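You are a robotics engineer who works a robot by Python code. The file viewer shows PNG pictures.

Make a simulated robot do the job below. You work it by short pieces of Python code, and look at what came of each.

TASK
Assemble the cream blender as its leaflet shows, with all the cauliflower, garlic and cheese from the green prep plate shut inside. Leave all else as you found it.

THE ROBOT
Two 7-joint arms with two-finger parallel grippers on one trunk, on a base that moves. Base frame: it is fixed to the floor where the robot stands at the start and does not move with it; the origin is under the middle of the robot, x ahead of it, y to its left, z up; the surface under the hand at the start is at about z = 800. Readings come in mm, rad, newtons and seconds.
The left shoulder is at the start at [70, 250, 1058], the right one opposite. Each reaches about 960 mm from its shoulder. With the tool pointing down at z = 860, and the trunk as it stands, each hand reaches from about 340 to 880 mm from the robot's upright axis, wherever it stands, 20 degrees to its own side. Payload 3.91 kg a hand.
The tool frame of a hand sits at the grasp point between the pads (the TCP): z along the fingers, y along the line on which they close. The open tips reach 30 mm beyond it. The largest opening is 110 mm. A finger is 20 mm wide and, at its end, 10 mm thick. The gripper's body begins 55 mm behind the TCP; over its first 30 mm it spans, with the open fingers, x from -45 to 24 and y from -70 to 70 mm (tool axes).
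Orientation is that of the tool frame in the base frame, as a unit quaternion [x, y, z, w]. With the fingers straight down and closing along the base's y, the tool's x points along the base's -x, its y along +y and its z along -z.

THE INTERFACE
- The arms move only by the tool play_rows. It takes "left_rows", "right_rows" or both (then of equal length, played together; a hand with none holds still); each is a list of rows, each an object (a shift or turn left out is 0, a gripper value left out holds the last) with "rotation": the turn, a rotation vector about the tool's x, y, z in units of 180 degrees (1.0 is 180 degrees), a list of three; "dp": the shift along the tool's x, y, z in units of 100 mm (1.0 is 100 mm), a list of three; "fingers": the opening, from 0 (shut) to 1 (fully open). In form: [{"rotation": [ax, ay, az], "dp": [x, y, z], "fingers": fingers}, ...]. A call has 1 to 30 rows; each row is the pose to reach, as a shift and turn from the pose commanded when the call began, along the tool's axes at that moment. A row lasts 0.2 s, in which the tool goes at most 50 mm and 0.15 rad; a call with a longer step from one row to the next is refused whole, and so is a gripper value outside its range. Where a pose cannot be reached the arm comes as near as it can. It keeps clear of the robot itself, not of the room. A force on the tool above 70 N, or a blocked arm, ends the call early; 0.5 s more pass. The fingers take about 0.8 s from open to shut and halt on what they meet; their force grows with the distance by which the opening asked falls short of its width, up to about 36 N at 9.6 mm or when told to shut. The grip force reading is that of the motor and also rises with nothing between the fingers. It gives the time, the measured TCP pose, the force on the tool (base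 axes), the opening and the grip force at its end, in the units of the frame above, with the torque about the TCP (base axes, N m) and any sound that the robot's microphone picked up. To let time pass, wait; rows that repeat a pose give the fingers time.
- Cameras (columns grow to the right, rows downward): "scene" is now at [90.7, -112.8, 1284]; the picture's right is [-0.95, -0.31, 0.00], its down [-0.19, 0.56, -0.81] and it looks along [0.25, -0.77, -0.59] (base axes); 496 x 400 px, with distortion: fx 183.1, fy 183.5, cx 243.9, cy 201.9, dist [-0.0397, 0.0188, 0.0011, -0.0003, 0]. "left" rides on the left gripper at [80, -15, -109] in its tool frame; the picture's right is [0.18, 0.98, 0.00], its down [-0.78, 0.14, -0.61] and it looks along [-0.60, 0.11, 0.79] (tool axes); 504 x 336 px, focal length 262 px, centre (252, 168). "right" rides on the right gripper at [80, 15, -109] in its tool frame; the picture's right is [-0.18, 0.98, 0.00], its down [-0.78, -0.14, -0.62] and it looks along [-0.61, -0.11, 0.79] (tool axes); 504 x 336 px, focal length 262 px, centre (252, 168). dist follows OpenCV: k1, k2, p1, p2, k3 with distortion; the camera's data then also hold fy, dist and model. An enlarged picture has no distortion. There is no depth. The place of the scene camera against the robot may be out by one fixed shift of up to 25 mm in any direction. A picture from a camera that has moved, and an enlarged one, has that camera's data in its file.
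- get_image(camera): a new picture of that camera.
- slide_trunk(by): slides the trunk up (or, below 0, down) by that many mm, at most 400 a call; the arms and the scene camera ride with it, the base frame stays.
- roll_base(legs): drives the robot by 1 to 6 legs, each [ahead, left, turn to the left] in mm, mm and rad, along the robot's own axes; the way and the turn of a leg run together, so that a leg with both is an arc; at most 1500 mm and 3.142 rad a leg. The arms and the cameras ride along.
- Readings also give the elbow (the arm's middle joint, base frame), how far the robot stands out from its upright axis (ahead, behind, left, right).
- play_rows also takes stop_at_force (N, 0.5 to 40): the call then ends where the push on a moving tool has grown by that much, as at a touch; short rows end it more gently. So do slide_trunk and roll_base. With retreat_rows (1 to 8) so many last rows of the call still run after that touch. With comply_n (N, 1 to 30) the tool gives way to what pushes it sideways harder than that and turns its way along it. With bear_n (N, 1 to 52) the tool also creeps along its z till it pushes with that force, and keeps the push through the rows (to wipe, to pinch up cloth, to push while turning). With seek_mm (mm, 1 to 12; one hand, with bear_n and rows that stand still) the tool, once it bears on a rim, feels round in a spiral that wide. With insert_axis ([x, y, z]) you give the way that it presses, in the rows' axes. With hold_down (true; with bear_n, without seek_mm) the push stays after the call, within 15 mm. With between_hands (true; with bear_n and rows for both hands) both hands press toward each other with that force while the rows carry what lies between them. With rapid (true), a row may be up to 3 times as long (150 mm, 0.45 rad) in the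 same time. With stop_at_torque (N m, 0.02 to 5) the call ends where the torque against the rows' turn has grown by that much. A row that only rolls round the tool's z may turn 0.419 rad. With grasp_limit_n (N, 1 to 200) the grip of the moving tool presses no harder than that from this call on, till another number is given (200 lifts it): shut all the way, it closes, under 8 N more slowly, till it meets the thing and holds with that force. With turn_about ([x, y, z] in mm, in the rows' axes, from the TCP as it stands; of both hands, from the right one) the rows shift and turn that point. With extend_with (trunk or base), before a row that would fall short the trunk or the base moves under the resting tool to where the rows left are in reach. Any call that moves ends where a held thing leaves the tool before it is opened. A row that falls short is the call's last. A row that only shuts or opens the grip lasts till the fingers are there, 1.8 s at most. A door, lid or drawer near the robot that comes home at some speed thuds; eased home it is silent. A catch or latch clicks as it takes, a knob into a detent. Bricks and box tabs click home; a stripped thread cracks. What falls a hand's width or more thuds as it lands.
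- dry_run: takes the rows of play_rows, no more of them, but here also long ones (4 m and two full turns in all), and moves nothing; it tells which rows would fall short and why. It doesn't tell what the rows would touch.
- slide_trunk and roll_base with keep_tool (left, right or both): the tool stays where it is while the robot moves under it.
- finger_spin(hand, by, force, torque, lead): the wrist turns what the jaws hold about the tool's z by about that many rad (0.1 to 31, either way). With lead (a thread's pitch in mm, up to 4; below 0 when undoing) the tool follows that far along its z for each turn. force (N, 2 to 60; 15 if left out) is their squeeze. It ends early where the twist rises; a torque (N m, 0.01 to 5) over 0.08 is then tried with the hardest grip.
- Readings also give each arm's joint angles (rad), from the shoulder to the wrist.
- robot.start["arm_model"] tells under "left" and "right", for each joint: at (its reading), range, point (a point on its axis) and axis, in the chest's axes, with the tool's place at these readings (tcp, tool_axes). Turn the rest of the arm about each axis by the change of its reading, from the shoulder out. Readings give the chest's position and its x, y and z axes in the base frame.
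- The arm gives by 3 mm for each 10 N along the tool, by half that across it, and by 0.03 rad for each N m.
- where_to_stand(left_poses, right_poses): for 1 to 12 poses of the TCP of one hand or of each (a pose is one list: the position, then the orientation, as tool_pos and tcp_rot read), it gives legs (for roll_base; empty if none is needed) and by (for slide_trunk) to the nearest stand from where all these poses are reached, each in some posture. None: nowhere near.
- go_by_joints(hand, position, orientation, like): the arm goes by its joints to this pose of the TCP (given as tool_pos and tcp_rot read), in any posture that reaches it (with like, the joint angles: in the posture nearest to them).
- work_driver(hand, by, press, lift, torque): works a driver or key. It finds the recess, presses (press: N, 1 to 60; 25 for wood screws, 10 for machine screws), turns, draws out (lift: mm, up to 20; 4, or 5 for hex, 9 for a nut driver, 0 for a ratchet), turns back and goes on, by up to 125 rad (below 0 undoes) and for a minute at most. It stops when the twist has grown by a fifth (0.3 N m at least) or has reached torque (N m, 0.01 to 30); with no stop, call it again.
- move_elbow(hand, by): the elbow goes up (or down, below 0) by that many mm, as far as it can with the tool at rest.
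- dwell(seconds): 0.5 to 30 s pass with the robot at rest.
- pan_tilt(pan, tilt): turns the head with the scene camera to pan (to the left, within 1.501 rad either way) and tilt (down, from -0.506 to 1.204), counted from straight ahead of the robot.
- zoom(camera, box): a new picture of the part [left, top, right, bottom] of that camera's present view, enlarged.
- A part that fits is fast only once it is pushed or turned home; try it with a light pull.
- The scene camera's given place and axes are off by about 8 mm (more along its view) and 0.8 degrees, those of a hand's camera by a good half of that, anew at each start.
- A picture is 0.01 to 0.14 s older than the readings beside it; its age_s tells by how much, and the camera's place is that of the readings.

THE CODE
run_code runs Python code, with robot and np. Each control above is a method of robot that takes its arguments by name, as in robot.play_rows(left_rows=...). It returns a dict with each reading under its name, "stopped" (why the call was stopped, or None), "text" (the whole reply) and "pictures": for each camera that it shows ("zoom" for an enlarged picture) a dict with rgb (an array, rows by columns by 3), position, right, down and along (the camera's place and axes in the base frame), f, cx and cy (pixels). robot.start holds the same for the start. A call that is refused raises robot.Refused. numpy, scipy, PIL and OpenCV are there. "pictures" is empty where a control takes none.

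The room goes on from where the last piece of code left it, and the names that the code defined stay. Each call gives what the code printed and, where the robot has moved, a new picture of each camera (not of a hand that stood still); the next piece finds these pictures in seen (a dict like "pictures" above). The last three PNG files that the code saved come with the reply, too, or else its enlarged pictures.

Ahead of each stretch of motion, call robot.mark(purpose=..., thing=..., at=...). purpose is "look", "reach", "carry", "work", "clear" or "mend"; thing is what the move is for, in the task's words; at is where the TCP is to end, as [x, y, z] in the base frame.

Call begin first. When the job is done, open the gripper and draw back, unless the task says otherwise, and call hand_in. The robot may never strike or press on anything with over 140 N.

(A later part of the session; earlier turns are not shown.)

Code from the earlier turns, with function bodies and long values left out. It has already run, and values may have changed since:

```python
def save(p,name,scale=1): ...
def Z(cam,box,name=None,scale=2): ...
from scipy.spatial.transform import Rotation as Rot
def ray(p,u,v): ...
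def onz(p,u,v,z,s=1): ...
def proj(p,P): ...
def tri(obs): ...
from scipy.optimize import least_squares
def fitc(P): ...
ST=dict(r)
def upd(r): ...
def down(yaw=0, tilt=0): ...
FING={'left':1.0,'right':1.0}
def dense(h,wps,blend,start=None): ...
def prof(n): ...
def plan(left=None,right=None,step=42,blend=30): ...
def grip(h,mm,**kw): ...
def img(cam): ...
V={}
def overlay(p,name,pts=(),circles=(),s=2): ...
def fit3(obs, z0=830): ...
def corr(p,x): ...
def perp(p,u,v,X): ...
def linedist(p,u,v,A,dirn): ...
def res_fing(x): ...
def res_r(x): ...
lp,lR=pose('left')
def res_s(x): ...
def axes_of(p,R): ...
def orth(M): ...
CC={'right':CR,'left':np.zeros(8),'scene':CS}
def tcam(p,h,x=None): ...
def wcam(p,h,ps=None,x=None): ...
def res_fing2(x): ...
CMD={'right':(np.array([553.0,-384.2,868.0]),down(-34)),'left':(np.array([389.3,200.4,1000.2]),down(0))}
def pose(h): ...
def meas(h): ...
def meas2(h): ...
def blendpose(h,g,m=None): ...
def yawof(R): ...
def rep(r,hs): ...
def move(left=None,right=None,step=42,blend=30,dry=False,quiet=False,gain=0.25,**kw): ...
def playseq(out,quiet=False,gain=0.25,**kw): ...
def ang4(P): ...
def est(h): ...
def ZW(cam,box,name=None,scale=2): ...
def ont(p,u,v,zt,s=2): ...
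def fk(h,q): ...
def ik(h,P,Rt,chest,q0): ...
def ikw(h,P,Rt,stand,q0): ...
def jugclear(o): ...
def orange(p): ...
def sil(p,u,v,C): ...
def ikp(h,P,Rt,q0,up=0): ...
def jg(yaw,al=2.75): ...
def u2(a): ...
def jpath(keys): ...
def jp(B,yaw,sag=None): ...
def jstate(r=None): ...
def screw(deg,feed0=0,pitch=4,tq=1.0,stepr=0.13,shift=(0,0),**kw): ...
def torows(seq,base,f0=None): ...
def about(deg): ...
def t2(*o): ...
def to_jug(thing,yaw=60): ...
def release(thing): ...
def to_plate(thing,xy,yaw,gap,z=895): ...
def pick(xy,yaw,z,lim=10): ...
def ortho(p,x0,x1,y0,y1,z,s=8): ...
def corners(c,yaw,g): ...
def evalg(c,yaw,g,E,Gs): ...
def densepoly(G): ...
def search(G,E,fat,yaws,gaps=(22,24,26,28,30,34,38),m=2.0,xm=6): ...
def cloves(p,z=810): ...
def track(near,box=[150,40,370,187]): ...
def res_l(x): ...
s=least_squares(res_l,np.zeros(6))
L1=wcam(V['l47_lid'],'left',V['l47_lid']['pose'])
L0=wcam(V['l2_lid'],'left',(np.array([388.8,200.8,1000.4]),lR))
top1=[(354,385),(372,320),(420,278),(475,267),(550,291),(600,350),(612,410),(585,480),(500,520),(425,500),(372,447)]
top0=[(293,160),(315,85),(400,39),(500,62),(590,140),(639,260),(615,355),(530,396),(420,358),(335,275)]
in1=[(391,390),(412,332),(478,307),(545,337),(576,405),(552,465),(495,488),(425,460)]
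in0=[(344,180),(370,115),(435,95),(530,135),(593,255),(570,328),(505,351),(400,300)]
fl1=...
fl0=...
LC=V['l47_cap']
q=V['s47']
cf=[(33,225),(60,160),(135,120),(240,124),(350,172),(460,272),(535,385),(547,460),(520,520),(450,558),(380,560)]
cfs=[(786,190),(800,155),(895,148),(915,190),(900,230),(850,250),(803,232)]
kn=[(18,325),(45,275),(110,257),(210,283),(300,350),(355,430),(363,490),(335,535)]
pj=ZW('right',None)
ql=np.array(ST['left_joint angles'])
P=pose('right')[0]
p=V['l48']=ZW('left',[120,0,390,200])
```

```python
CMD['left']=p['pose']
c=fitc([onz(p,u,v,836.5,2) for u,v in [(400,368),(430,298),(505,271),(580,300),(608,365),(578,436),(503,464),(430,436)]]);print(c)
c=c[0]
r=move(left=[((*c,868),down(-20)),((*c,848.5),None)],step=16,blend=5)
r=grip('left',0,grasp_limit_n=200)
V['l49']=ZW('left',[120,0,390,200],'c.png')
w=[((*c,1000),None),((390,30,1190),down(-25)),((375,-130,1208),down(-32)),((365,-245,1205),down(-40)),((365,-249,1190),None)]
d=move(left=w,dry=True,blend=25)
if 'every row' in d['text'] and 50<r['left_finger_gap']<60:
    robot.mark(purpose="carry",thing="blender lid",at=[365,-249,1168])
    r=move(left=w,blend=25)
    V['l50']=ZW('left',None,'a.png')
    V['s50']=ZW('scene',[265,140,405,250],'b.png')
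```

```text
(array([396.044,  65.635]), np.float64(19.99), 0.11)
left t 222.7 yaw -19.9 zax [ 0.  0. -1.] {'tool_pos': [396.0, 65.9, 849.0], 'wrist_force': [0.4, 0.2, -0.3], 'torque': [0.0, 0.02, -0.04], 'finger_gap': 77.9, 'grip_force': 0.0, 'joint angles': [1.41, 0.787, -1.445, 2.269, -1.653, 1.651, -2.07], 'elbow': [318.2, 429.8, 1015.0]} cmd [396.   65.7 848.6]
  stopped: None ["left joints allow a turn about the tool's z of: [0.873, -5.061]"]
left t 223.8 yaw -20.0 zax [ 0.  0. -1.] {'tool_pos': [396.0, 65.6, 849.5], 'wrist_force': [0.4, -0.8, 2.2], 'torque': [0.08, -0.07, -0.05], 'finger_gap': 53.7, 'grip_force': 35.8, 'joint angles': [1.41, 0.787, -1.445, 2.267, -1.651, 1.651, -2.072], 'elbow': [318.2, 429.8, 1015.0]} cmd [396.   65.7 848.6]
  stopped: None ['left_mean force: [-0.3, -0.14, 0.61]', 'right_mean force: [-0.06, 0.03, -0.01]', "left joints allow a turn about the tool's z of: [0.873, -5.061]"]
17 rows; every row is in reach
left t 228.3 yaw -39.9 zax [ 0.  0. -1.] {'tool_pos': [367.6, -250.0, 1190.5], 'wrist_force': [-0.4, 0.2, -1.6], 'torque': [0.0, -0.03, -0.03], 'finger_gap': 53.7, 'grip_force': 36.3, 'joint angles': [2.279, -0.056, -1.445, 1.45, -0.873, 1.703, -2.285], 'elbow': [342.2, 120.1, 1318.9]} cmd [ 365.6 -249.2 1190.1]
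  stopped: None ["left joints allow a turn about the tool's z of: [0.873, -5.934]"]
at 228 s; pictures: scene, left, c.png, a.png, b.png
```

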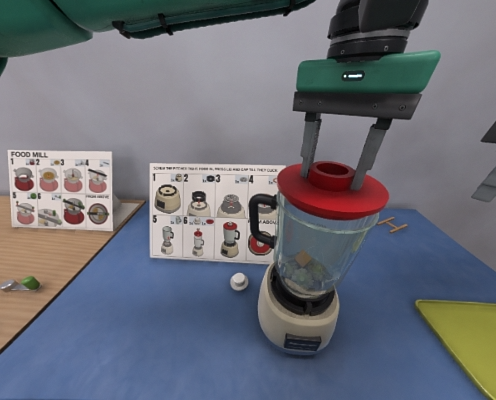

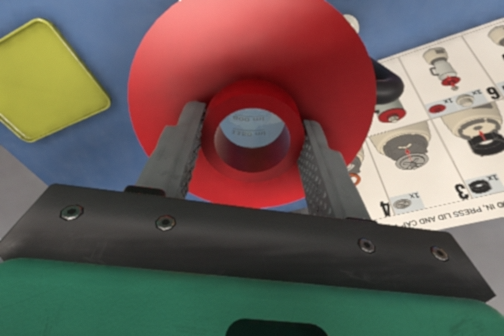

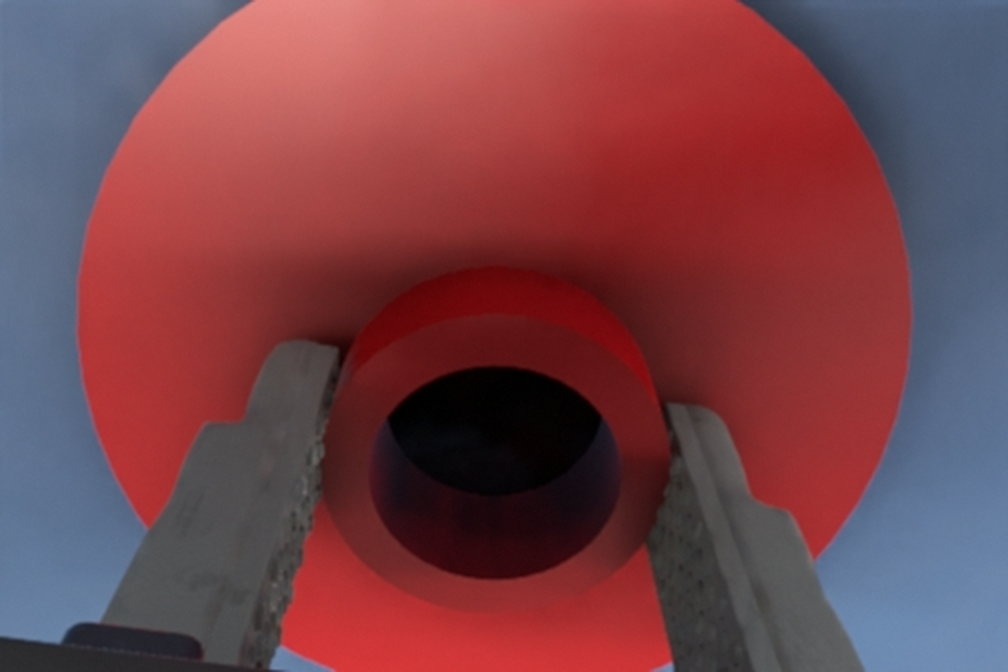

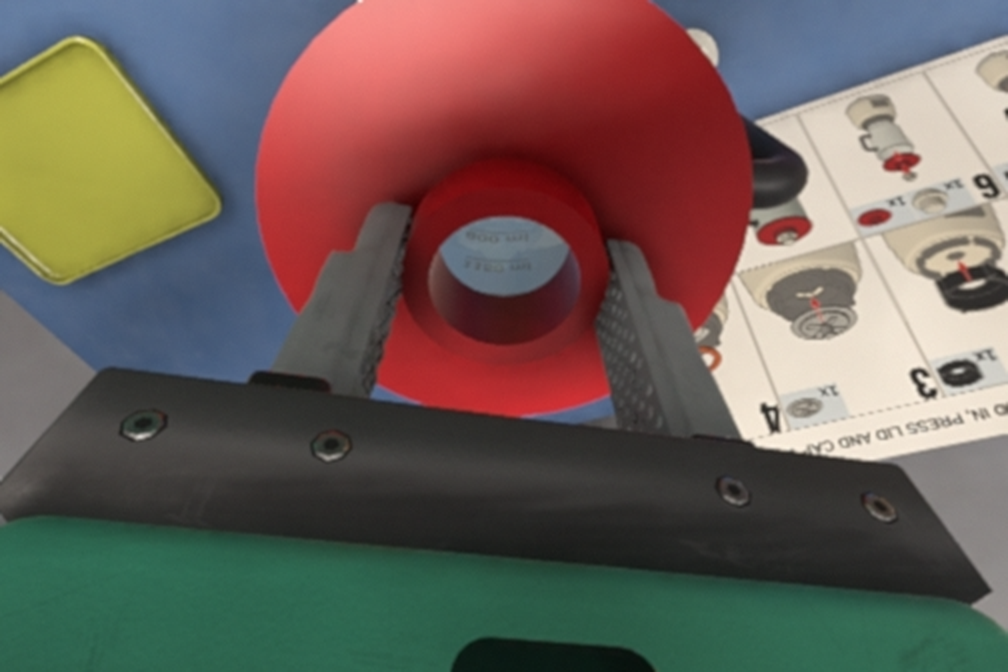

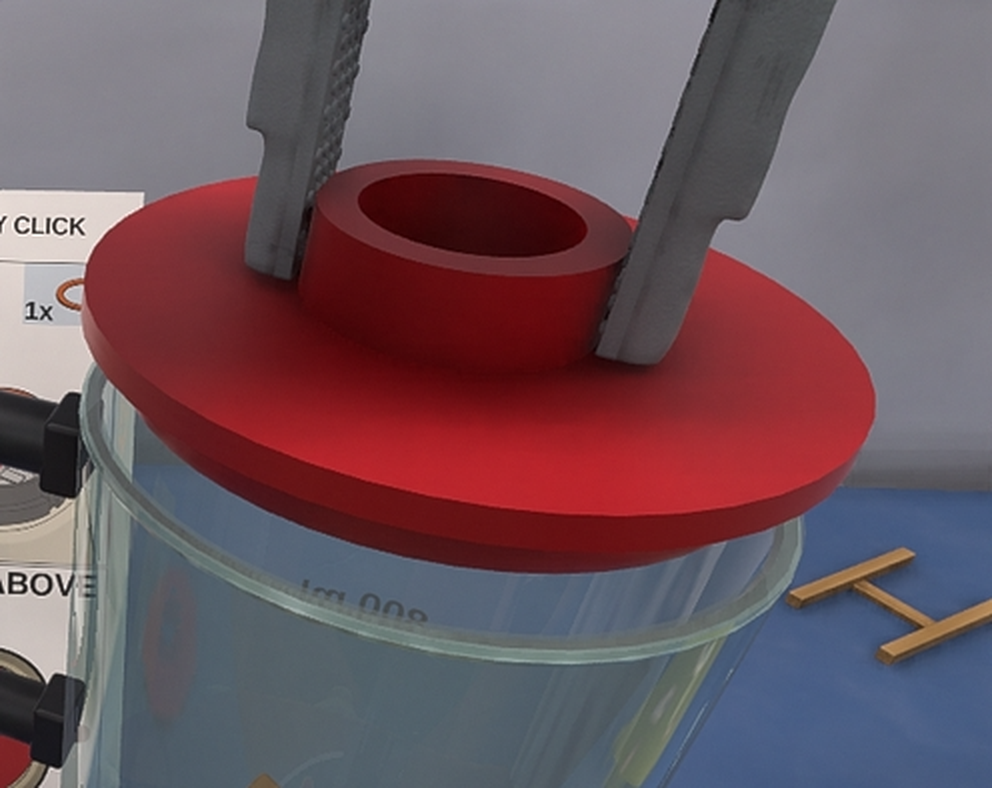

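```python
q=V['s50']; Pm,Rm=meas2('left'); print(Pm)
lf=[(84,280),(105,232),(170,193),(250,178),(715,250),(800,300),(860,360),(876,400),(850,460),(780,499),(660,517),(500,503),(350,469),(200,406),(110,335)]
lb=[(315,200),(345,170),(420,159),(520,171),(600,203),(633,232),(600,268),(530,275),(420,260),(340,227)]
rm=[(79,410),(95,460),(160,530),(270,594),(400,640),(550,663),(650,658),(740,628),(795,575),(805,525),(95,365)]
pt=tcam(V['l49'],'left'); print('in hand',fitc([onz(pt,u,v,12,2) for u,v in [(371,475),(405,400),(497,366),(585,398),(622,472),(585,548),(495,579),(405,548)]]),fitc([onz(pt,u,v,31,2) for u,v in [(77,300),(105,175),(180,58),(250,0),(742,0),(840,97),(900,220),(913,320),(880,460),(820,555),(145,525),(90,400)]]))
for dz in (-2,0,2):
    print(dz,'flange',fitc([onz(q,u,v,1159.5+dz,2) for u,v in lf]),'boss',fitc([onz(q,u,v,1178.5+dz,2) for u,v in lb]),'rim',fitc([onz(q,u,v,1129.5+dz,2) for u,v in rm]))
rp=[(66,160),(75,110),(130,55),(200,25),(280,18),(360,35),(420,72),(460,130),(464,180),(80,225)]
for zz in (1129,1131,1133): print('rim by right hand',fitc([onz(pj,u,v,zz) for u,v in rp]))
```

```text
[ 367.996 -249.61  1189.727]
in hand (array([-0.132,  0.174]), np.float64(19.89), 0.1) (array([ 0.355, -0.124]), np.float64(70.35), 0.13)
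-2 flange (array([ 376.292, -257.735]), np.float64(71.93), 0.82) boss (array([ 377.835, -257.923]), np.float64(28.24), 0.39) rim (array([ 374.248, -257.607]), np.float64(71.07), 0.42)
0 flange (array([ 372.644, -255.402]), np.float64(70.73), 0.81) boss (array([ 373.469, -255.146]), np.float64(27.68), 0.38) rim (array([ 371.359, -255.743]), np.float64(70.12), 0.41)
2 flange (array([ 368.997, -253.069]), np.float64(69.53), 0.79) boss (array([ 369.102, -252.369]), np.float64(27.12), 0.37) rim (array([ 368.469, -253.879]), np.float64(69.17), 0.41)
rim by right hand (array([ 363.65 , -249.527]), np.float64(67.51), 0.43)
rim by right hand (array([ 362.366, -251.534]), np.float64(65.4), 0.42)
rim by right hand (array([ 361.082, -253.54 ]), np.float64(63.29), 0.41)
at 228 s; pictures: none, as the robot has not moved
```

```python
blendpose('left',0.6,(Pm,Rm))
P=pose('left')[0]+[-2.5,0.1,0]
r=move(left=[((P[0],P[1],1184),None),((P[0],P[1],1163),None)],step=6,blend=2,stop_at_force=6)
V['s51']=ZW('scene',[265,150,405,260],'b.png')
```

```text
left t 230.1 yaw -39.8 zax [ 0.001  0.002 -1.   ] {'tool_pos': [363.7, -248.9, 1170.9], 'wrist_force': [3.4, -0.9, -0.1], 'torque': [0.01, -0.02, 0.0], 'finger_gap': 53.7, 'grip_force': 36.0, 'joint angles': [2.258, -0.049, -1.452, 1.501, -0.89, 1.674, -2.255], 'elbow': [348.4, 121.4, 1313.1]} cmd [ 364.  -248.8 1170.7]
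  stopped: stopped in row 7 (left hand): the force on the tool changed by as much as was asked; the commanded pose now lies on the row's line, as far along as the tool got ["left joints allow a turn about the tool's z of: [0.873, -5.934]", "stopped in row 7 (left hand): the force on the tool changed by as much as was asked; the commanded pose now lies on the row's line, as far along as the tool got"]
at 230 s; pictures: scene, left, b.png
```

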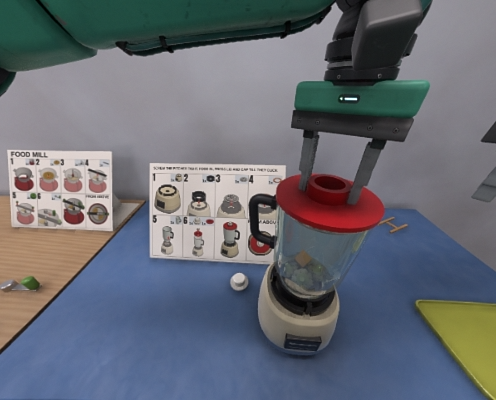

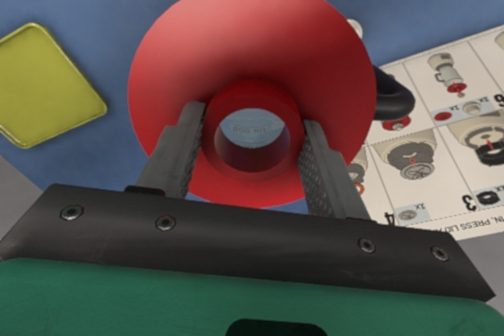

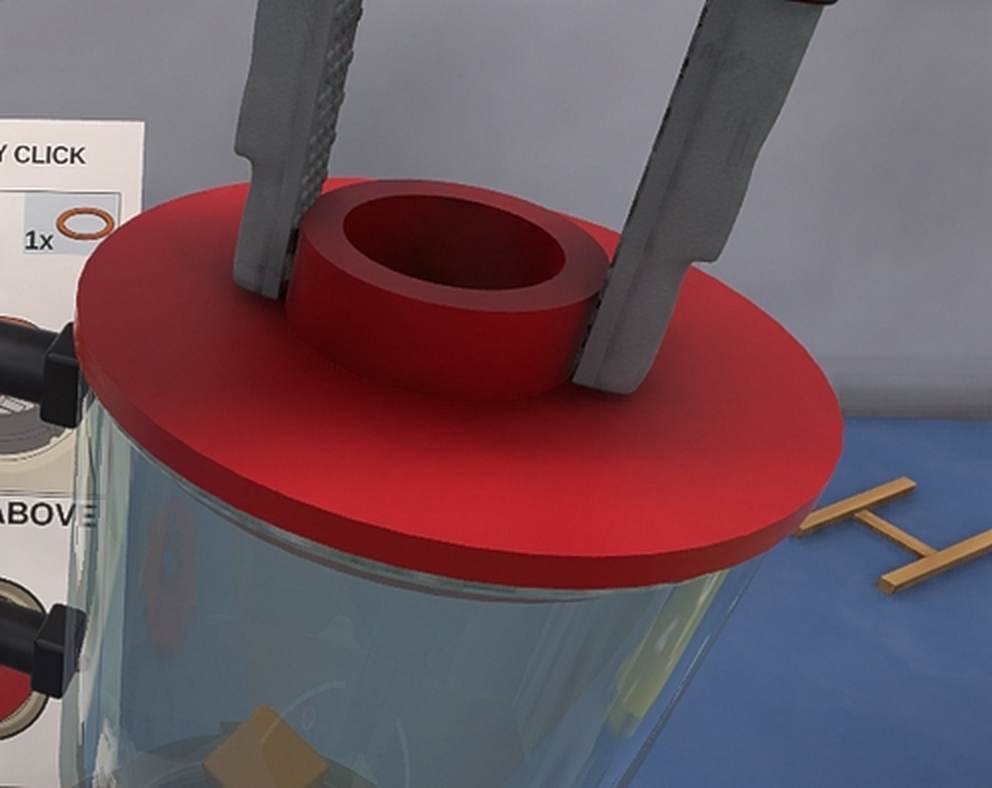

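```python
P=pose('left')[0]+[0.8,-0.2,0]
robot.mark(purpose="work",thing="blender lid",at=[float(P[0]),float(P[1]),1167])
r=move(left=[((P[0],P[1],1156),None)],step=2.5,stop_at_force=28)
V['s52']=ZW('scene',[265,150,405,260],'b.png')
```

```text
left t 232.3 yaw -39.5 zax [ 0.01  -0.008 -1.   ] {'tool_pos': [364.6, -249.0, 1170.3], 'wrist_force': [2.7, 0.1, 0.2], 'torque': [-0.05, -0.01, 0.01], 'finger_gap': 53.7, 'grip_force': 36.1, 'joint angles': [2.253, -0.045, -1.447, 1.511, -0.904, 1.667, -2.244], 'elbow': [348.5, 119.6, 1311.0]} cmd [ 365.  -248.6 1169.2]
  stopped: stopped in row 8 (left hand): the force on the tool changed by as much as was asked; the commanded pose now lies on the row's line, as far along as the tool got ["left joints allow a turn about the tool's z of: [0.873, -5.934]", 'heard: snap', "stopped in row 8 (left hand): the force on the tool changed by as much as was asked; the commanded pose now lies on the row's line, as far along as the tool got"]
at 232 s; pictures: scene, b.png
```

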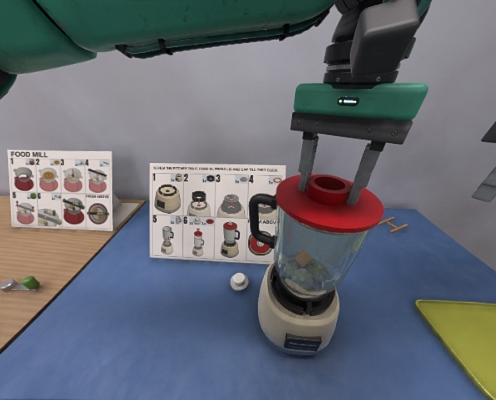

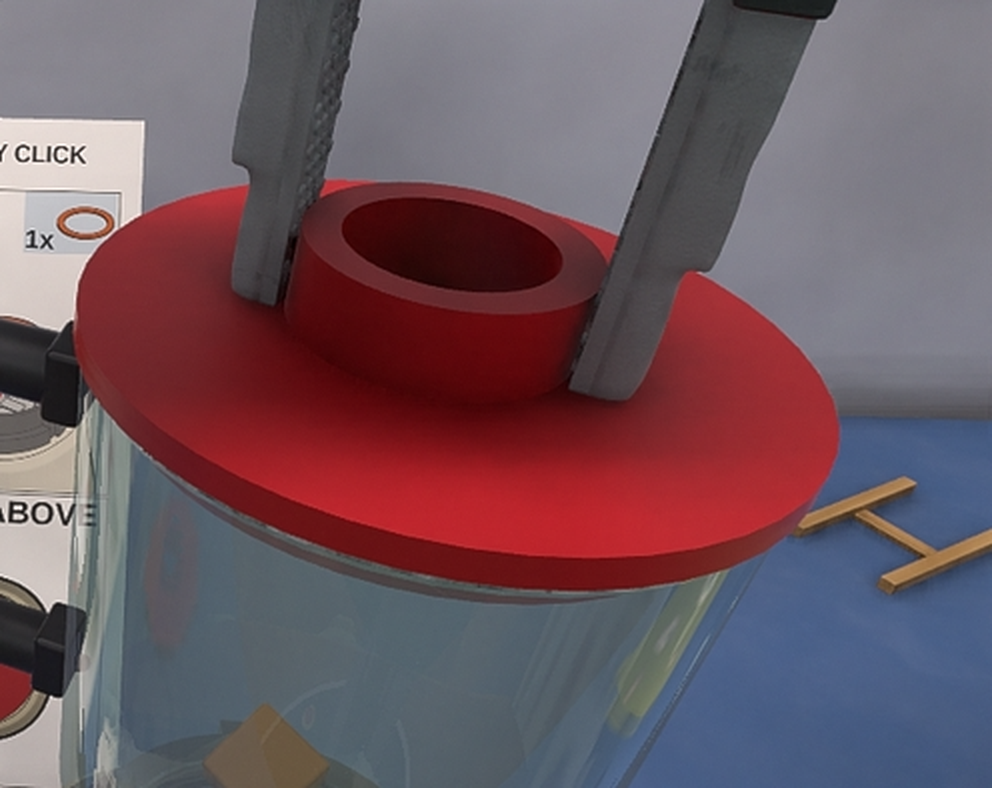

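```python
P=pose('left')[0]
r=move(left=[(P+[0,0,2.0],None)],step=1.2)
print(meas2('left')[0])
V['s53']=ZW('scene',[265,150,405,260],'b.png')
```

```text
left t 232.7 yaw -39.8 zax [ 0.006 -0.002 -1.   ] {'tool_pos': [364.4, -249.2, 1170.3], 'wrist_force': [2.8, 1.0, -4.9], 'torque': [-0.18, -0.21, 0.15], 'finger_gap': 53.7, 'grip_force': 35.7, 'joint angles': [2.253, -0.049, -1.447, 1.508, -0.901, 1.672, -2.248], 'elbow': [351.7, 120.4, 1309.8]} cmd [ 364.8 -248.8 1171. ]
  stopped: None ["left joints allow a turn about the tool's z of: [0.873, -5.934]"]
[ 364.591 -248.523 1169.376]
at 233 s; pictures: scene, b.png
```

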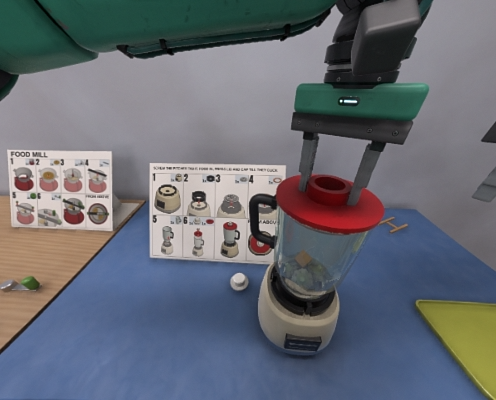

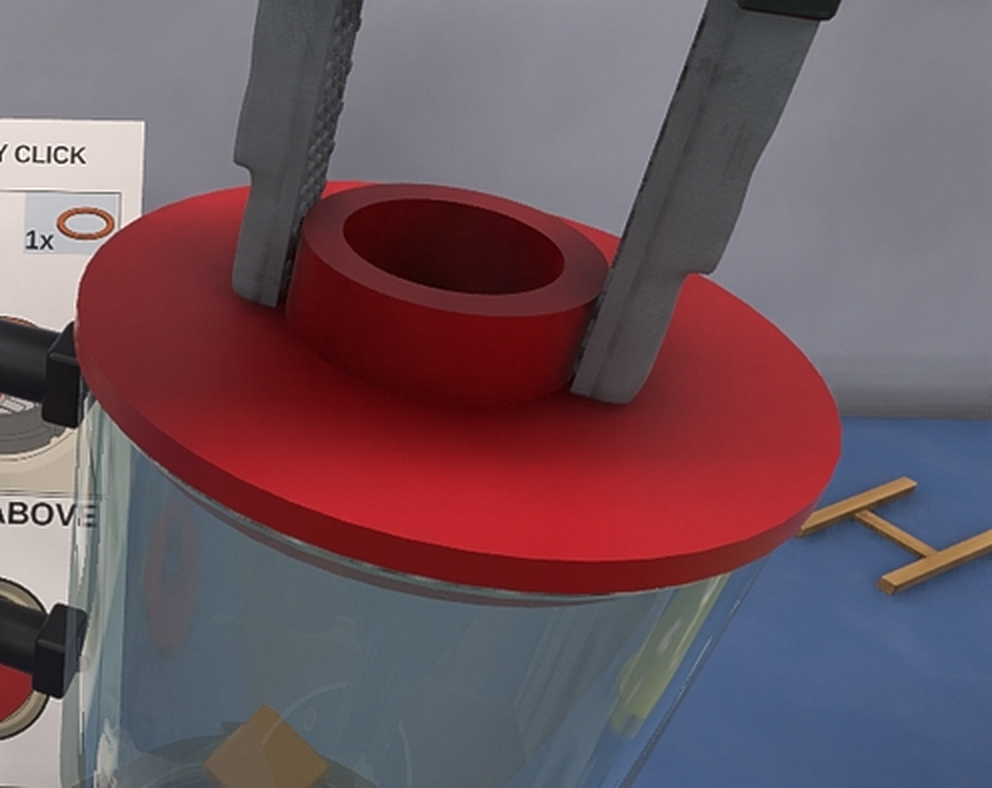

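```python
C0=np.array([365.5,-249.])
print('base sil',[sil(V['s31'],u,v,C0) for u,v in [(193,420),(205,320),(240,215),(724,430),(712,350)]])
hb=t2((V['l50'],778,172),(V['s48'],195,190)); d=hb[0][:2]-C0; print('handle bend',hb,np.linalg.norm(d),np.degrees(np.arctan2(d[1],d[0])))
HA=np.degrees(np.arctan2(d[1],d[0]))
def boxpts(x0,x1,y0,y1,z0,z1,n=5): return np.array([[x,y,z] for x in np.linspace(x0,x1,n) for y in np.linspace(y0,y1,n) for z in np.linspace(z0,z1,n)])
def cyl(r,z0,z1): return np.array([[r*np.cos(a),r*np.sin(a),z] for a in np.linspace(0,6.28,16) for z in np.linspace(z0,z1,8)])
HAND=np.vstack([boxpts(-10,10,-42,42,-55,30),boxpts(-45,24,-70,70,-110,-55),boxpts(-70,-30,-40,40,-130,-75),cyl(48,-240,-110),boxpts(62,118,-42,10,-155,-90)])
HB=np.vstack([np.linspace([*(C0+60*u2(HA)),z],[*(C0+114*u2(HA)),z],12) for z in (1015,1108)]+[np.linspace([*(C0+114*u2(HA)),1015],[*(C0+114*u2(HA)),1108],15)])
def clear(P,R):
    W=np.array(P)+R.apply(HAND); rr=np.linalg.norm(W[:,:2]-C0,axis=1)
    prof_=np.array([(95,800),(95,850),(80,927),(63,945),(55,965),(62,990),(71,1139),(28,1140),(28,1159),(0,1159)],float)
    pr_=np.vstack([np.linspace(prof_[i],prof_[i+1],12) for i in range(len(prof_)-1)])
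    db=np.min(np.hypot(rr[:,None]-pr_[:,0],W[:,2:3]-pr_[:,1]),axis=1); ins=(rr<np.interp(W[:,2],prof_[:-1,1],prof_[:-1,0]))&(W[:,2]<1159); db[ins]*=-1
    dh=np.min(np.linalg.norm(W[:,None]-HB[None],axis=2))-11
    s_=(W[:,:2]-[530,-128])@np.array([0.987,-0.158]); dl=(-s_*np.sin(np.radians(45))+(W[:,2]-800)*np.cos(np.radians(45))).min()
    return round(float(db.min())),round(float(dh)),round(float(dl))
ql=np.array([1.6,0.4,-1.5,2.0,-1.5,1.3,-2.5])
for yw in (-30,-45,-60,-75):
    for tl in (25,32,40):
        R=down(yw,tl); P=np.array([454,-128.3,829])-R.apply([0,0,22])
        qq,e,o=ikp('left',P,R,ql); print(yw,tl,P.round(),clear(P,R),e,qq.round(2),o[3].round())
```

```text
base sil [(81.5, 821.5), (80.1, 887.9), (71.8, 945.4), (76.5, 948.2), (65.9, 970.4)]
handle bend (array([ 413.103, -158.675, 1106.505]), [0.9, 0.9]) 102.10062390266009 62.210000743780824
-30 25 [ 446. -124.  849.] (-6, 12, 53) 0.0 [ 1.61  0.35 -1.7   2.14 -2.03  1.32 -1.85] [ 418.  282. 1065.]
-30 32 [ 444. -122.  848.] (-6, 9, 53) 0.0 [ 1.58  0.38 -1.72  2.21 -2.2   1.31 -1.77] [ 415.  291. 1055.]
-30 40 [ 442. -121.  846.] (-5, 23, 55) 0.0 [ 1.54  0.4  -1.74  2.27 -2.41  1.31 -1.69] [ 411.  299. 1039.]
-45 25 [ 447. -122.  849.] (-3, 10, 47) 0.0 [ 1.56  0.41 -1.65  2.14 -1.98  1.24 -2.18] [ 409.  304. 1046.]
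-45 32 [ 446. -120.  848.] (2, 11, 48) 0.0 [ 1.51  0.46 -1.64  2.2  -2.14  1.2  -2.13] [ 401.  320. 1029.]
-45 40 [ 444. -118.  846.] (6, 30, 49) 0.0 [ 1.44  0.51 -1.63  2.26 -2.34  1.15 -2.08] [ 389.  337. 1003.]
-60 25 [ 449. -120.  849.] (4, 8, 43) 0.0 [ 1.52  0.46 -1.61  2.11 -1.89  1.18 -2.53] [ 402.  320. 1032.]
-60 32 [ 448. -118.  848.] (11, 18, 44) 0.0 [ 1.46  0.51 -1.58  2.16 -2.01  1.1  -2.51] [ 389.  339. 1012.]
-60 40 [ 447. -116.  846.] (11, 38, 43) 0.0 [ 1.37  0.57 -1.55  2.22 -2.16  1.01 -2.49] [372. 360. 984.]
-75 25 [ 452. -119.  849.] (15, 11, 40) 0.0 [ 1.49  0.48 -1.57  2.06 -1.76  1.15 -2.9 ] [ 397.  327. 1023.]
-75 32 [ 451. -117.  848.] (15, 26, 39) 0.0 [ 1.43  0.54 -1.54  2.1  -1.82  1.05 -2.91] [ 383.  348. 1003.]
-75 40 [ 450. -115.  846.] (15, 46, 38) 0.0 [ 1.35  0.6  -1.51  2.14 -1.89  0.93 -2.93] [364. 370. 979.]
at 233 s; pictures: none, as the robot has not moved
```

```python
Rc=down(-70,35); KT=np.array([3,0,24.5]); CAP=np.array([454,-128.3,828.5]); Pc=CAP-Rc.apply(KT); Hc=Pc-Rc.apply([0,0,45])
w=[((365,-248,1208),None,72),((395,-50,1215),down(-55,15),60),((412,-15,1080),down(-66,30),54),(Hc-Rc.apply([0,0,70]),Rc,54),(Hc,Rc,54)]
FING['left']=72/110; out,n=plan(left=w,blend=25); FING['left']=0
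cl=np.array([clear(p_,R_) for p_,R_,_ in out['left']]); print(cl.T, clear(Pc,Rc))
robot.mark(purpose="clear",thing="blender lid",at=[365,-248,1208])
grip('left',72)
LIDC=meas2('left')[0]; V['l54']=ZW('left',[120,0,390,200],'c.png')
d=move(left=w+[(Pc,Rc)],dry=True,blend=25)
if 'every row' in d['text'] and cl[2:].min()>12:
    robot.mark(purpose="reach",thing="blender cap",at=Pc.round().tolist())
    r=move(left=w,blend=25)
    p=V['l55']=ZW('left',[150,40,370,187])
    overlay(p,'a.png',[],[(454,-128.3,835.5,13.8),(454,-128.3,818.3,25)])
    V['s55']=ZW('scene',[150,150,400,350],'b.png')
```

```text
[[  2  19  22  40  55  85  99 105 118 121 117 108  84  62  44  34]
 [ 44  59  61  65  74  90  89  78  82  87  77  72  63  46  30  29]
 [336 347 347 347 347 347 332 302 272 242 210 178 145 114  90  77]] (13, 29, 42)
left t 234.2 yaw -39.8 zax [ 0.004 -0.001 -1.   ] {'tool_pos': [364.1, -249.1, 1170.5], 'wrist_force': [-0.9, -0.1, 0.7], 'torque': [0.02, -0.02, -0.01], 'finger_gap': 72.0, 'grip_force': 0.0, 'joint angles': [2.251, -0.049, -1.447, 1.506, -0.901, 1.674, -2.248], 'elbow': [346.8, 119.8, 1307.2]} cmd [ 364.8 -248.8 1171. ]
  stopped: None ['left_mean force: [0.71, 0.2, -0.15]', 'right_mean force: [0.2, -0.06, -0.28]', "left joints allow a turn about the tool's z of: [0.873, -5.934]"]
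17 rows; every row is in reach
left t 237.8 yaw -70.0 zax [ 0.186 -0.532 -0.826] {'tool_pos': [435.8, -93.4, 888.6], 'wrist_force': [0.1, 0.1, -0.1], 'torque': [0.02, -0.04, 0.01], 'finger_gap': 53.9, 'grip_force': 0.1, 'joint angles': [1.517, 0.62, -1.548, 2.206, -1.81, 1.019, -2.78], 'elbow': [365.1, 378.0, 1039.2]} cmd [439.9 -93.2 887.5]
  stopped: None ["left joints allow a turn about the tool's z of: [0.175, -6.283]"]
at 238 s; pictures: scene, left, c.png, a.png, b.png
```

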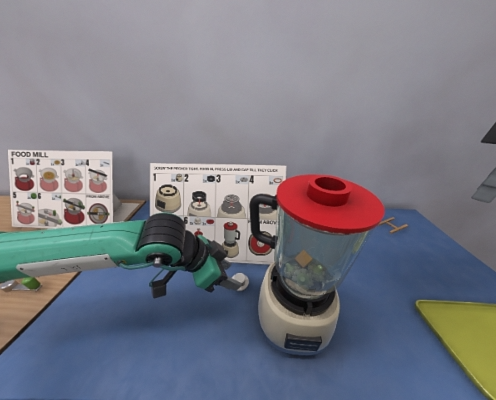

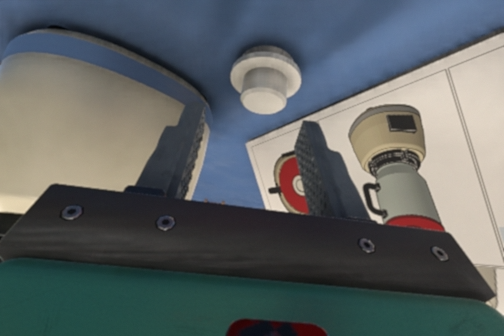

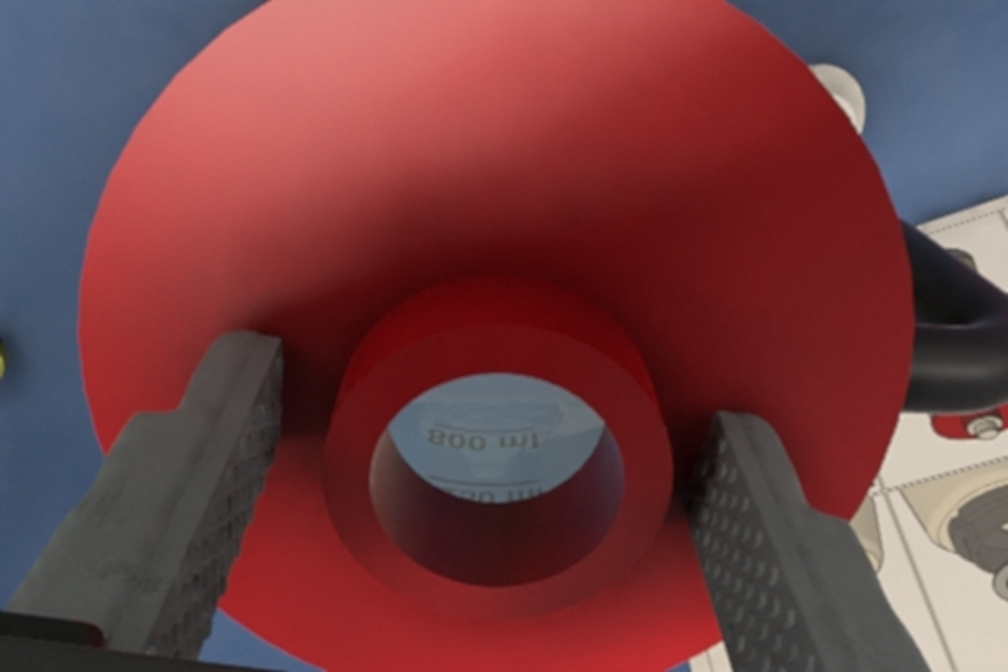

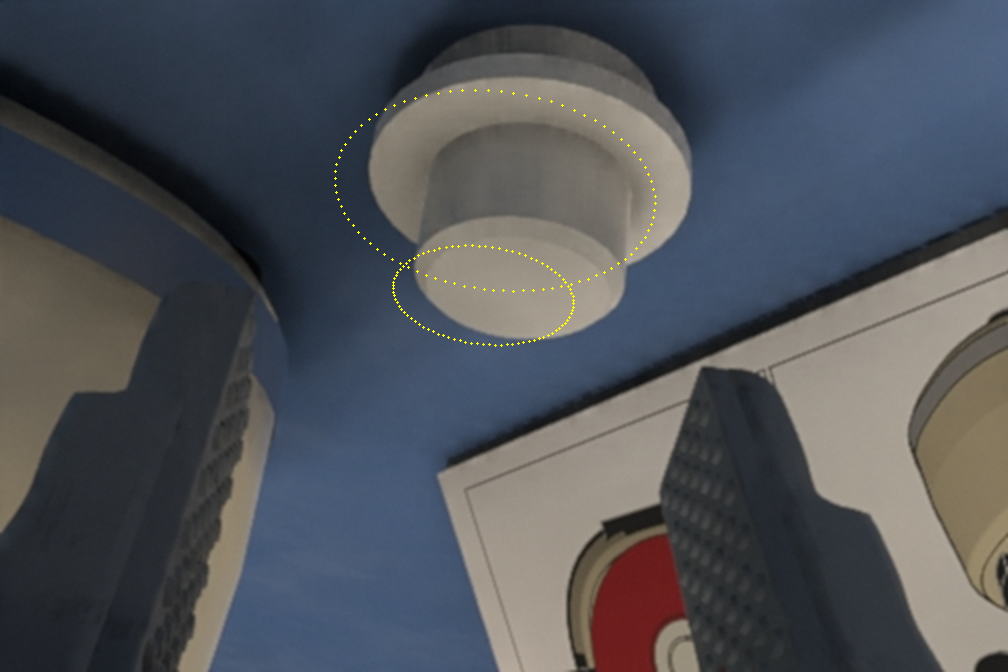

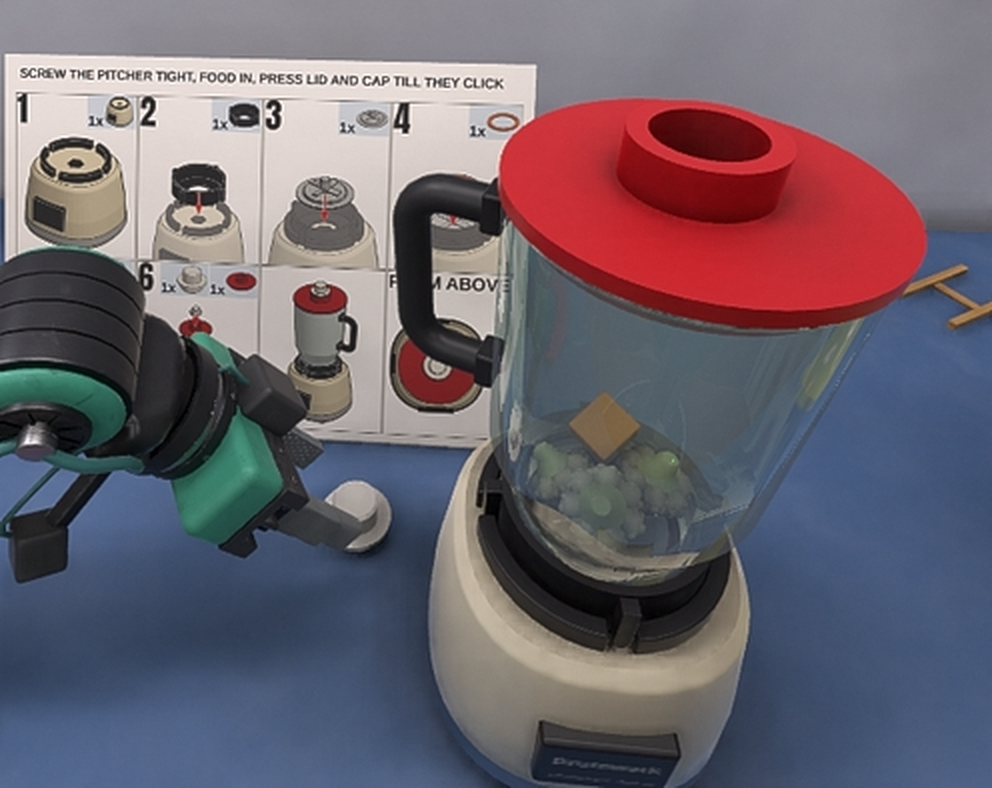

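```python
m=meas2('left'); print(m[0],m[1].apply([0,0,1])); CMD['left']=m
p=wcam(V['l55'],'left',m)
f55=[(369,165),(385,122),(430,92),(510,77),(590,88),(660,125),(692,185),(680,228),(635,262),(410,240),(380,205)]
k55=[(415,262),(440,230),(510,215),(580,229),(618,260),(626,288)]
b55=[(425,70),(460,40),(530,24),(590,35),(635,62),(655,95)]
for zz in (814,816,818): print(zz,fitc([onz(p,u,v,zz,2) for u,v in f55]),fitc([onz(p,u,v,zz+16,2) for u,v in k55]),fitc([onz(p,u,v,zz-16,2) for u,v in b55]),onz(p,519,288,zz+18,2))
print(fit3([(p,f55),(LC,cf)],816),fit3([(p,f55),(V['s47'],cfs)],816))
ph=tcam(V['l54'],'left'); hh=fitc([onz(ph,u,v,11,2) for u,v in [(369,480),(405,407),(497,373),(585,404),(625,478),(590,552),(497,587),(405,555)]]); print('hole in tool',hh)
HOLE=LIDC+down(-40).apply([*hh[0],11]); print(HOLE)
```

```text
[437.076 -93.992 887.433] [ 0.186 -0.533 -0.826]
814 (array([ 457.359, -128.079]), np.float64(25.57), 0.17) (array([ 457.535, -128.249]), np.float64(16.43), 0.09) (array([ 458.094, -129.625]), np.float64(19.94), 0.08) [ 457.232 -127.556  832.   ]
816 (array([ 456.122, -125.665]), np.float64(25.14), 0.17) (array([ 456.103, -125.457]), np.float64(16.11), 0.09) (array([ 456.993, -127.474]), np.float64(19.65), 0.08) [ 455.777 -124.723  834.   ]
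818 (array([ 454.885, -123.251]), np.float64(24.71), 0.17) (array([ 454.67 , -122.665]), np.float64(15.79), 0.09) (array([ 455.891, -125.323]), np.float64(19.35), 0.08) [ 454.322 -121.889  836.   ]
(array([ 462.538, -138.75 ,  805.279,   26.791]), 0.72) (array([ 456.968, -128.377,  813.608,   25.634]), 0.67)
hole in tool (array([-0.847,  0.405]), np.float64(20.06), 0.11)
[ 365.2   -248.611 1158.542]
at 238 s; pictures: none, as the robot has not moved
```

```python
CAP=np.array([456.1,-125.8,826.7]); Pc=CAP-Rc.apply(KT)
r=move(left=[(Pc-Rc.apply([0,0,22]),Rc,48),(Pc,Rc,48)],step=16,blend=6)
V['l56']=ZW('left',[150,40,370,187],'b.png')
r=grip('left',0)
V['l57']=ZW('left',[150,40,370,187],'a.png')
V['s57']=ZW('scene',[200,245,275,305],'c.png')
```

```text
left t 239.2 yaw -70.5 zax [ 0.196 -0.54  -0.819] {'tool_pos': [452.3, -115.0, 849.9], 'wrist_force': [0.7, -0.8, 0.6], 'torque': [-0.02, 0.02, 0.02], 'finger_gap': 48.0, 'grip_force': 0.1, 'joint angles': [1.447, 0.564, -1.588, 2.136, -1.911, 0.974, -2.782], 'elbow': [377.8, 355.2, 1010.6]} cmd [ 452.2 -114.9  848.8]
  stopped: None ["left joints allow a turn about the tool's z of: [1.571, -6.283]"]
left t 240.0 yaw -70.3 zax [ 0.191 -0.54  -0.82 ] {'tool_pos': [452.1, -115.4, 850.1], 'wrist_force': [-0.6, 0.6, 3.2], 'torque': [-0.05, 0.01, -0.03], 'finger_gap': 30.2, 'grip_force': 36.4, 'joint angles': [1.447, 0.562, -1.588, 2.135, -1.909, 0.976, -2.782], 'elbow': [377.8, 355.2, 1010.6]} cmd [ 452.2 -114.9  848.8]
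  stopped: None ['left_mean force: [-0.01, -0.1, 0.69]', 'right_mean force: [0.01, 0.17, 0.18]', "left joints allow a turn about the tool's z of: [1.571, -6.283]"]
at 240 s; pictures: scene, left, b.png, a.png, c.png
```

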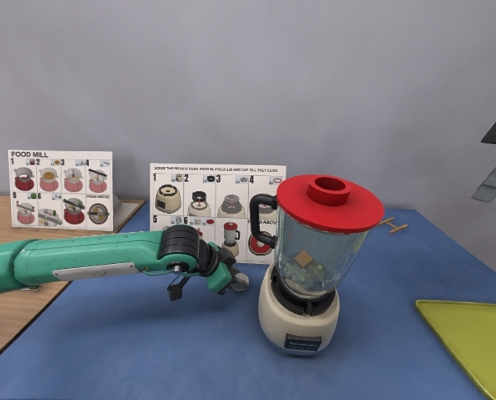

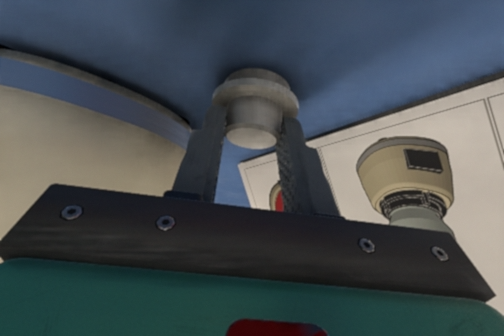

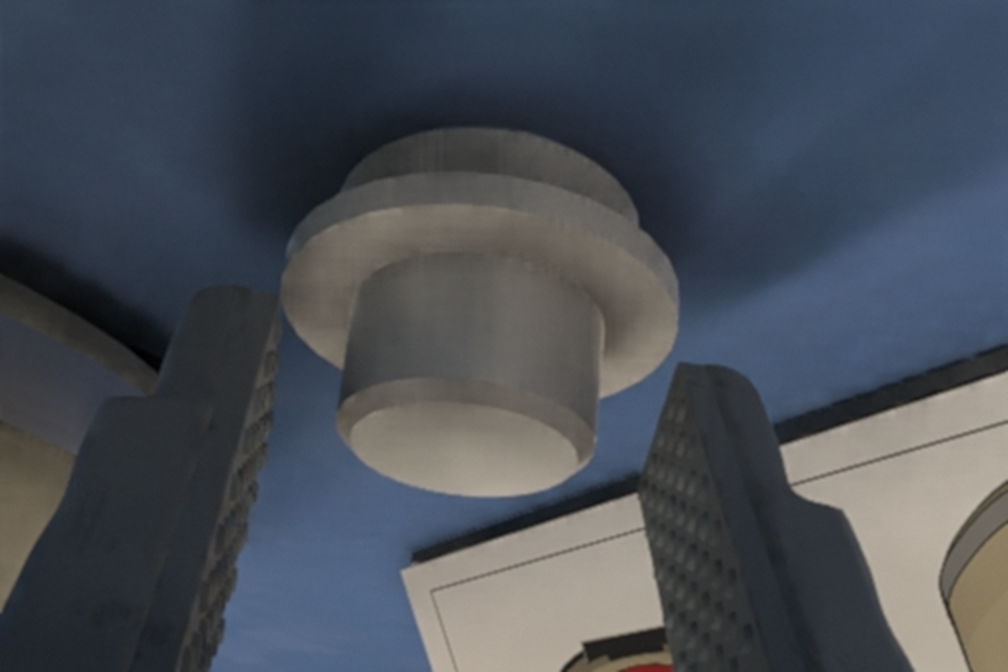

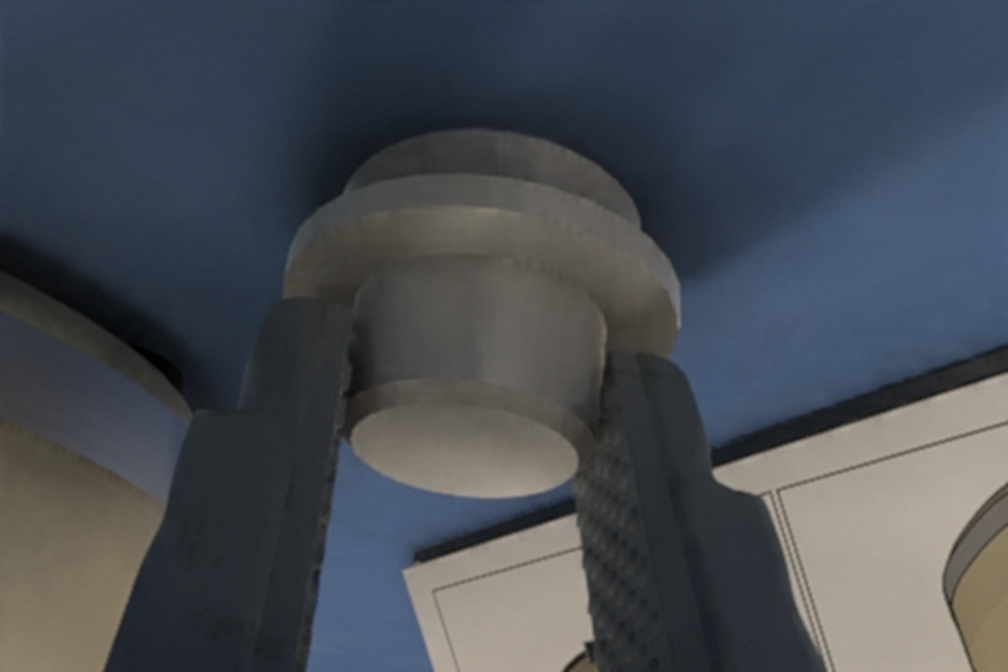

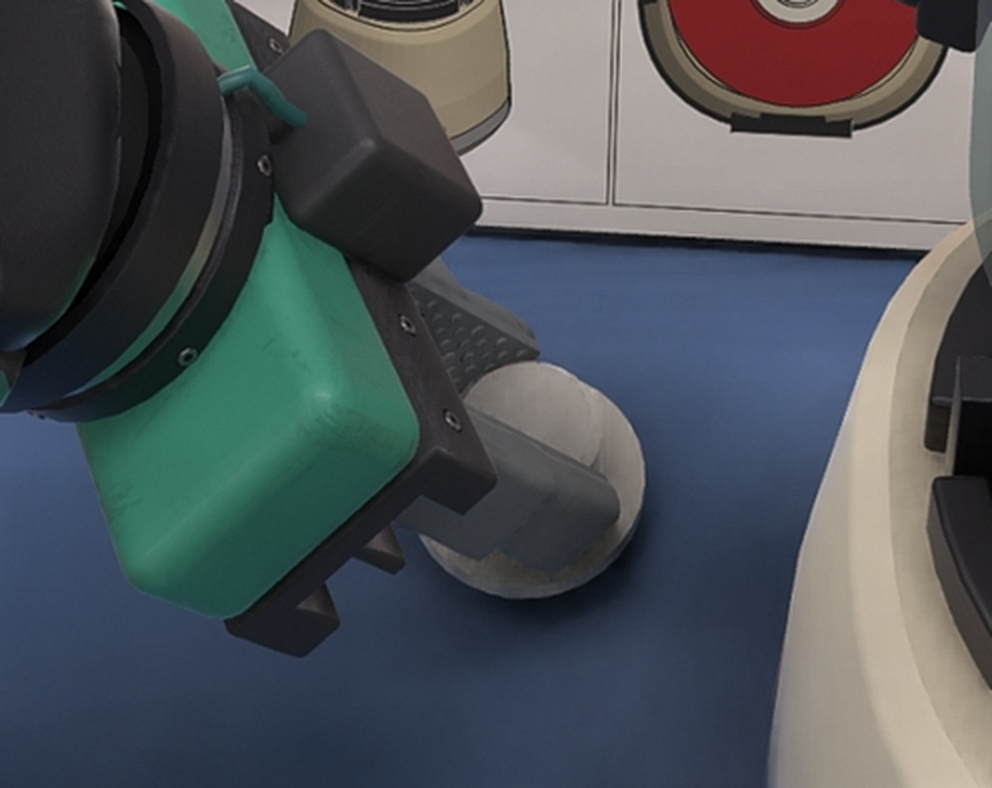

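```python
p=V['l57']; e=p['pose']
f57=[(284,290),(305,245),(360,216),(440,205),(530,212),(610,242),(665,285),(680,325)]
for zz in (814,816,818): print(zz,fitc([onz(p,u,v,zz,2) for u,v in f57]),onz(p,465,452,zz+18,2))
f56=[(281,290),(303,243),(358,214),(438,203),(528,210),(608,240),(663,283),(678,323),(660,365),(605,397),(340,367),(298,330)]
p6=wcam(V['l56'],'left',e)
cc=[(zz,fitc([onz(p6,u,v,zz,2) for u,v in f56])) for zz in (814,815,816,817,818)]; print(cc,e[0])
PB=e[1].inv().apply(np.r_[cc[2][1][0],800]-e[0]); CAX=e[1].inv().apply([0,0,-1]); print(PB,CAX)
Rp=Rot.from_euler('z',5,degrees=True)*e[1]
def capT(z,xy=None): return np.r_[HOLE[:2] if xy is None else xy,z]-Rp.apply(PB)
CMD['left']=e
w=[(e[0]+[0,0,12]-Rc.apply([0,0,20]),None),(e[0]-Rc.apply([0,0,115]),None),((412,-15,1080),None),((395,-40,1235),Rp),(capT(1185)+[0,12,0],Rp),(capT(1166),Rp)]
out,n=plan(left=w,blend=25); cl=np.array([clear(p_,R_) for p_,R_,_ in out['left']]); print(cl.T)
d=move(left=w+[(capT(1138),Rp)],dry=True,blend=25)
if 'every row' in d['text'] and cl.min()>10:
    robot.mark(purpose="carry",thing="blender cap",at=capT(1146.5).round().tolist())
    r=move(left=w,blend=25)
    V['l58']=ZW('left',[150,10,370,157],'a.png')
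    V['s58']=ZW('scene',[295,140,375,210],'b.png')
```

```text
814 (array([ 458.02 , -130.235]), np.float64(25.68), 0.1) [ 458.194 -130.78   832.   ]
816 (array([ 456.513, -127.061]), np.float64(25.03), 0.1) [ 456.237 -126.653  834.   ]
818 (array([ 455.006, -123.888]), np.float64(24.38), 0.1) [ 454.28  -122.526  836.   ]
[(814, (array([ 457.619, -129.974]), np.float64(25.61), 0.1)), (815, (array([ 456.871, -128.391]), np.float64(25.29), 0.1)), (816, (array([ 456.122, -126.807]), np.float64(24.97), 0.1)), (817, (array([ 455.374, -125.224]), np.float64(24.64), 0.09)), (818, (array([ 454.625, -123.64 ]), np.float64(24.32), 0.09))] [ 452.193 -114.864  848.77 ]
[17.654 -0.279 47.169] [0.573 0.001 0.819]
[[ 21  39  65  87 110 122 127 121 111 111 116  95  73  59  45  38  25]
 [ 27  26  47  66  74  79  88  86  87 101 118 105  90  85  85  81  72]
 [ 55  82 113 144 176 208 240 271 302 333 358 363 363 364 364 359 350]]
18 rows; every row is in reach
left t 243.8 yaw -65.1 zax [ 0.24  -0.524 -0.817] {'tool_pos': [363.1, -235.0, 1216.5], 'wrist_force': [0.1, 1.0, -0.5], 'torque': [0.0, -0.01, 0.01], 'finger_gap': 30.2, 'grip_force': 35.7, 'joint angles': [2.18, 0.211, -1.274, 1.833, -1.22, 1.258, -2.524], 'elbow': [356.1, 226.5, 1289.3]} cmd [ 361.  -236.5 1215.2]
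  stopped: None ["left joints allow a turn about the tool's z of: [0.524, -6.283]"]
at 244 s; pictures: scene, left, a.png, b.png
```

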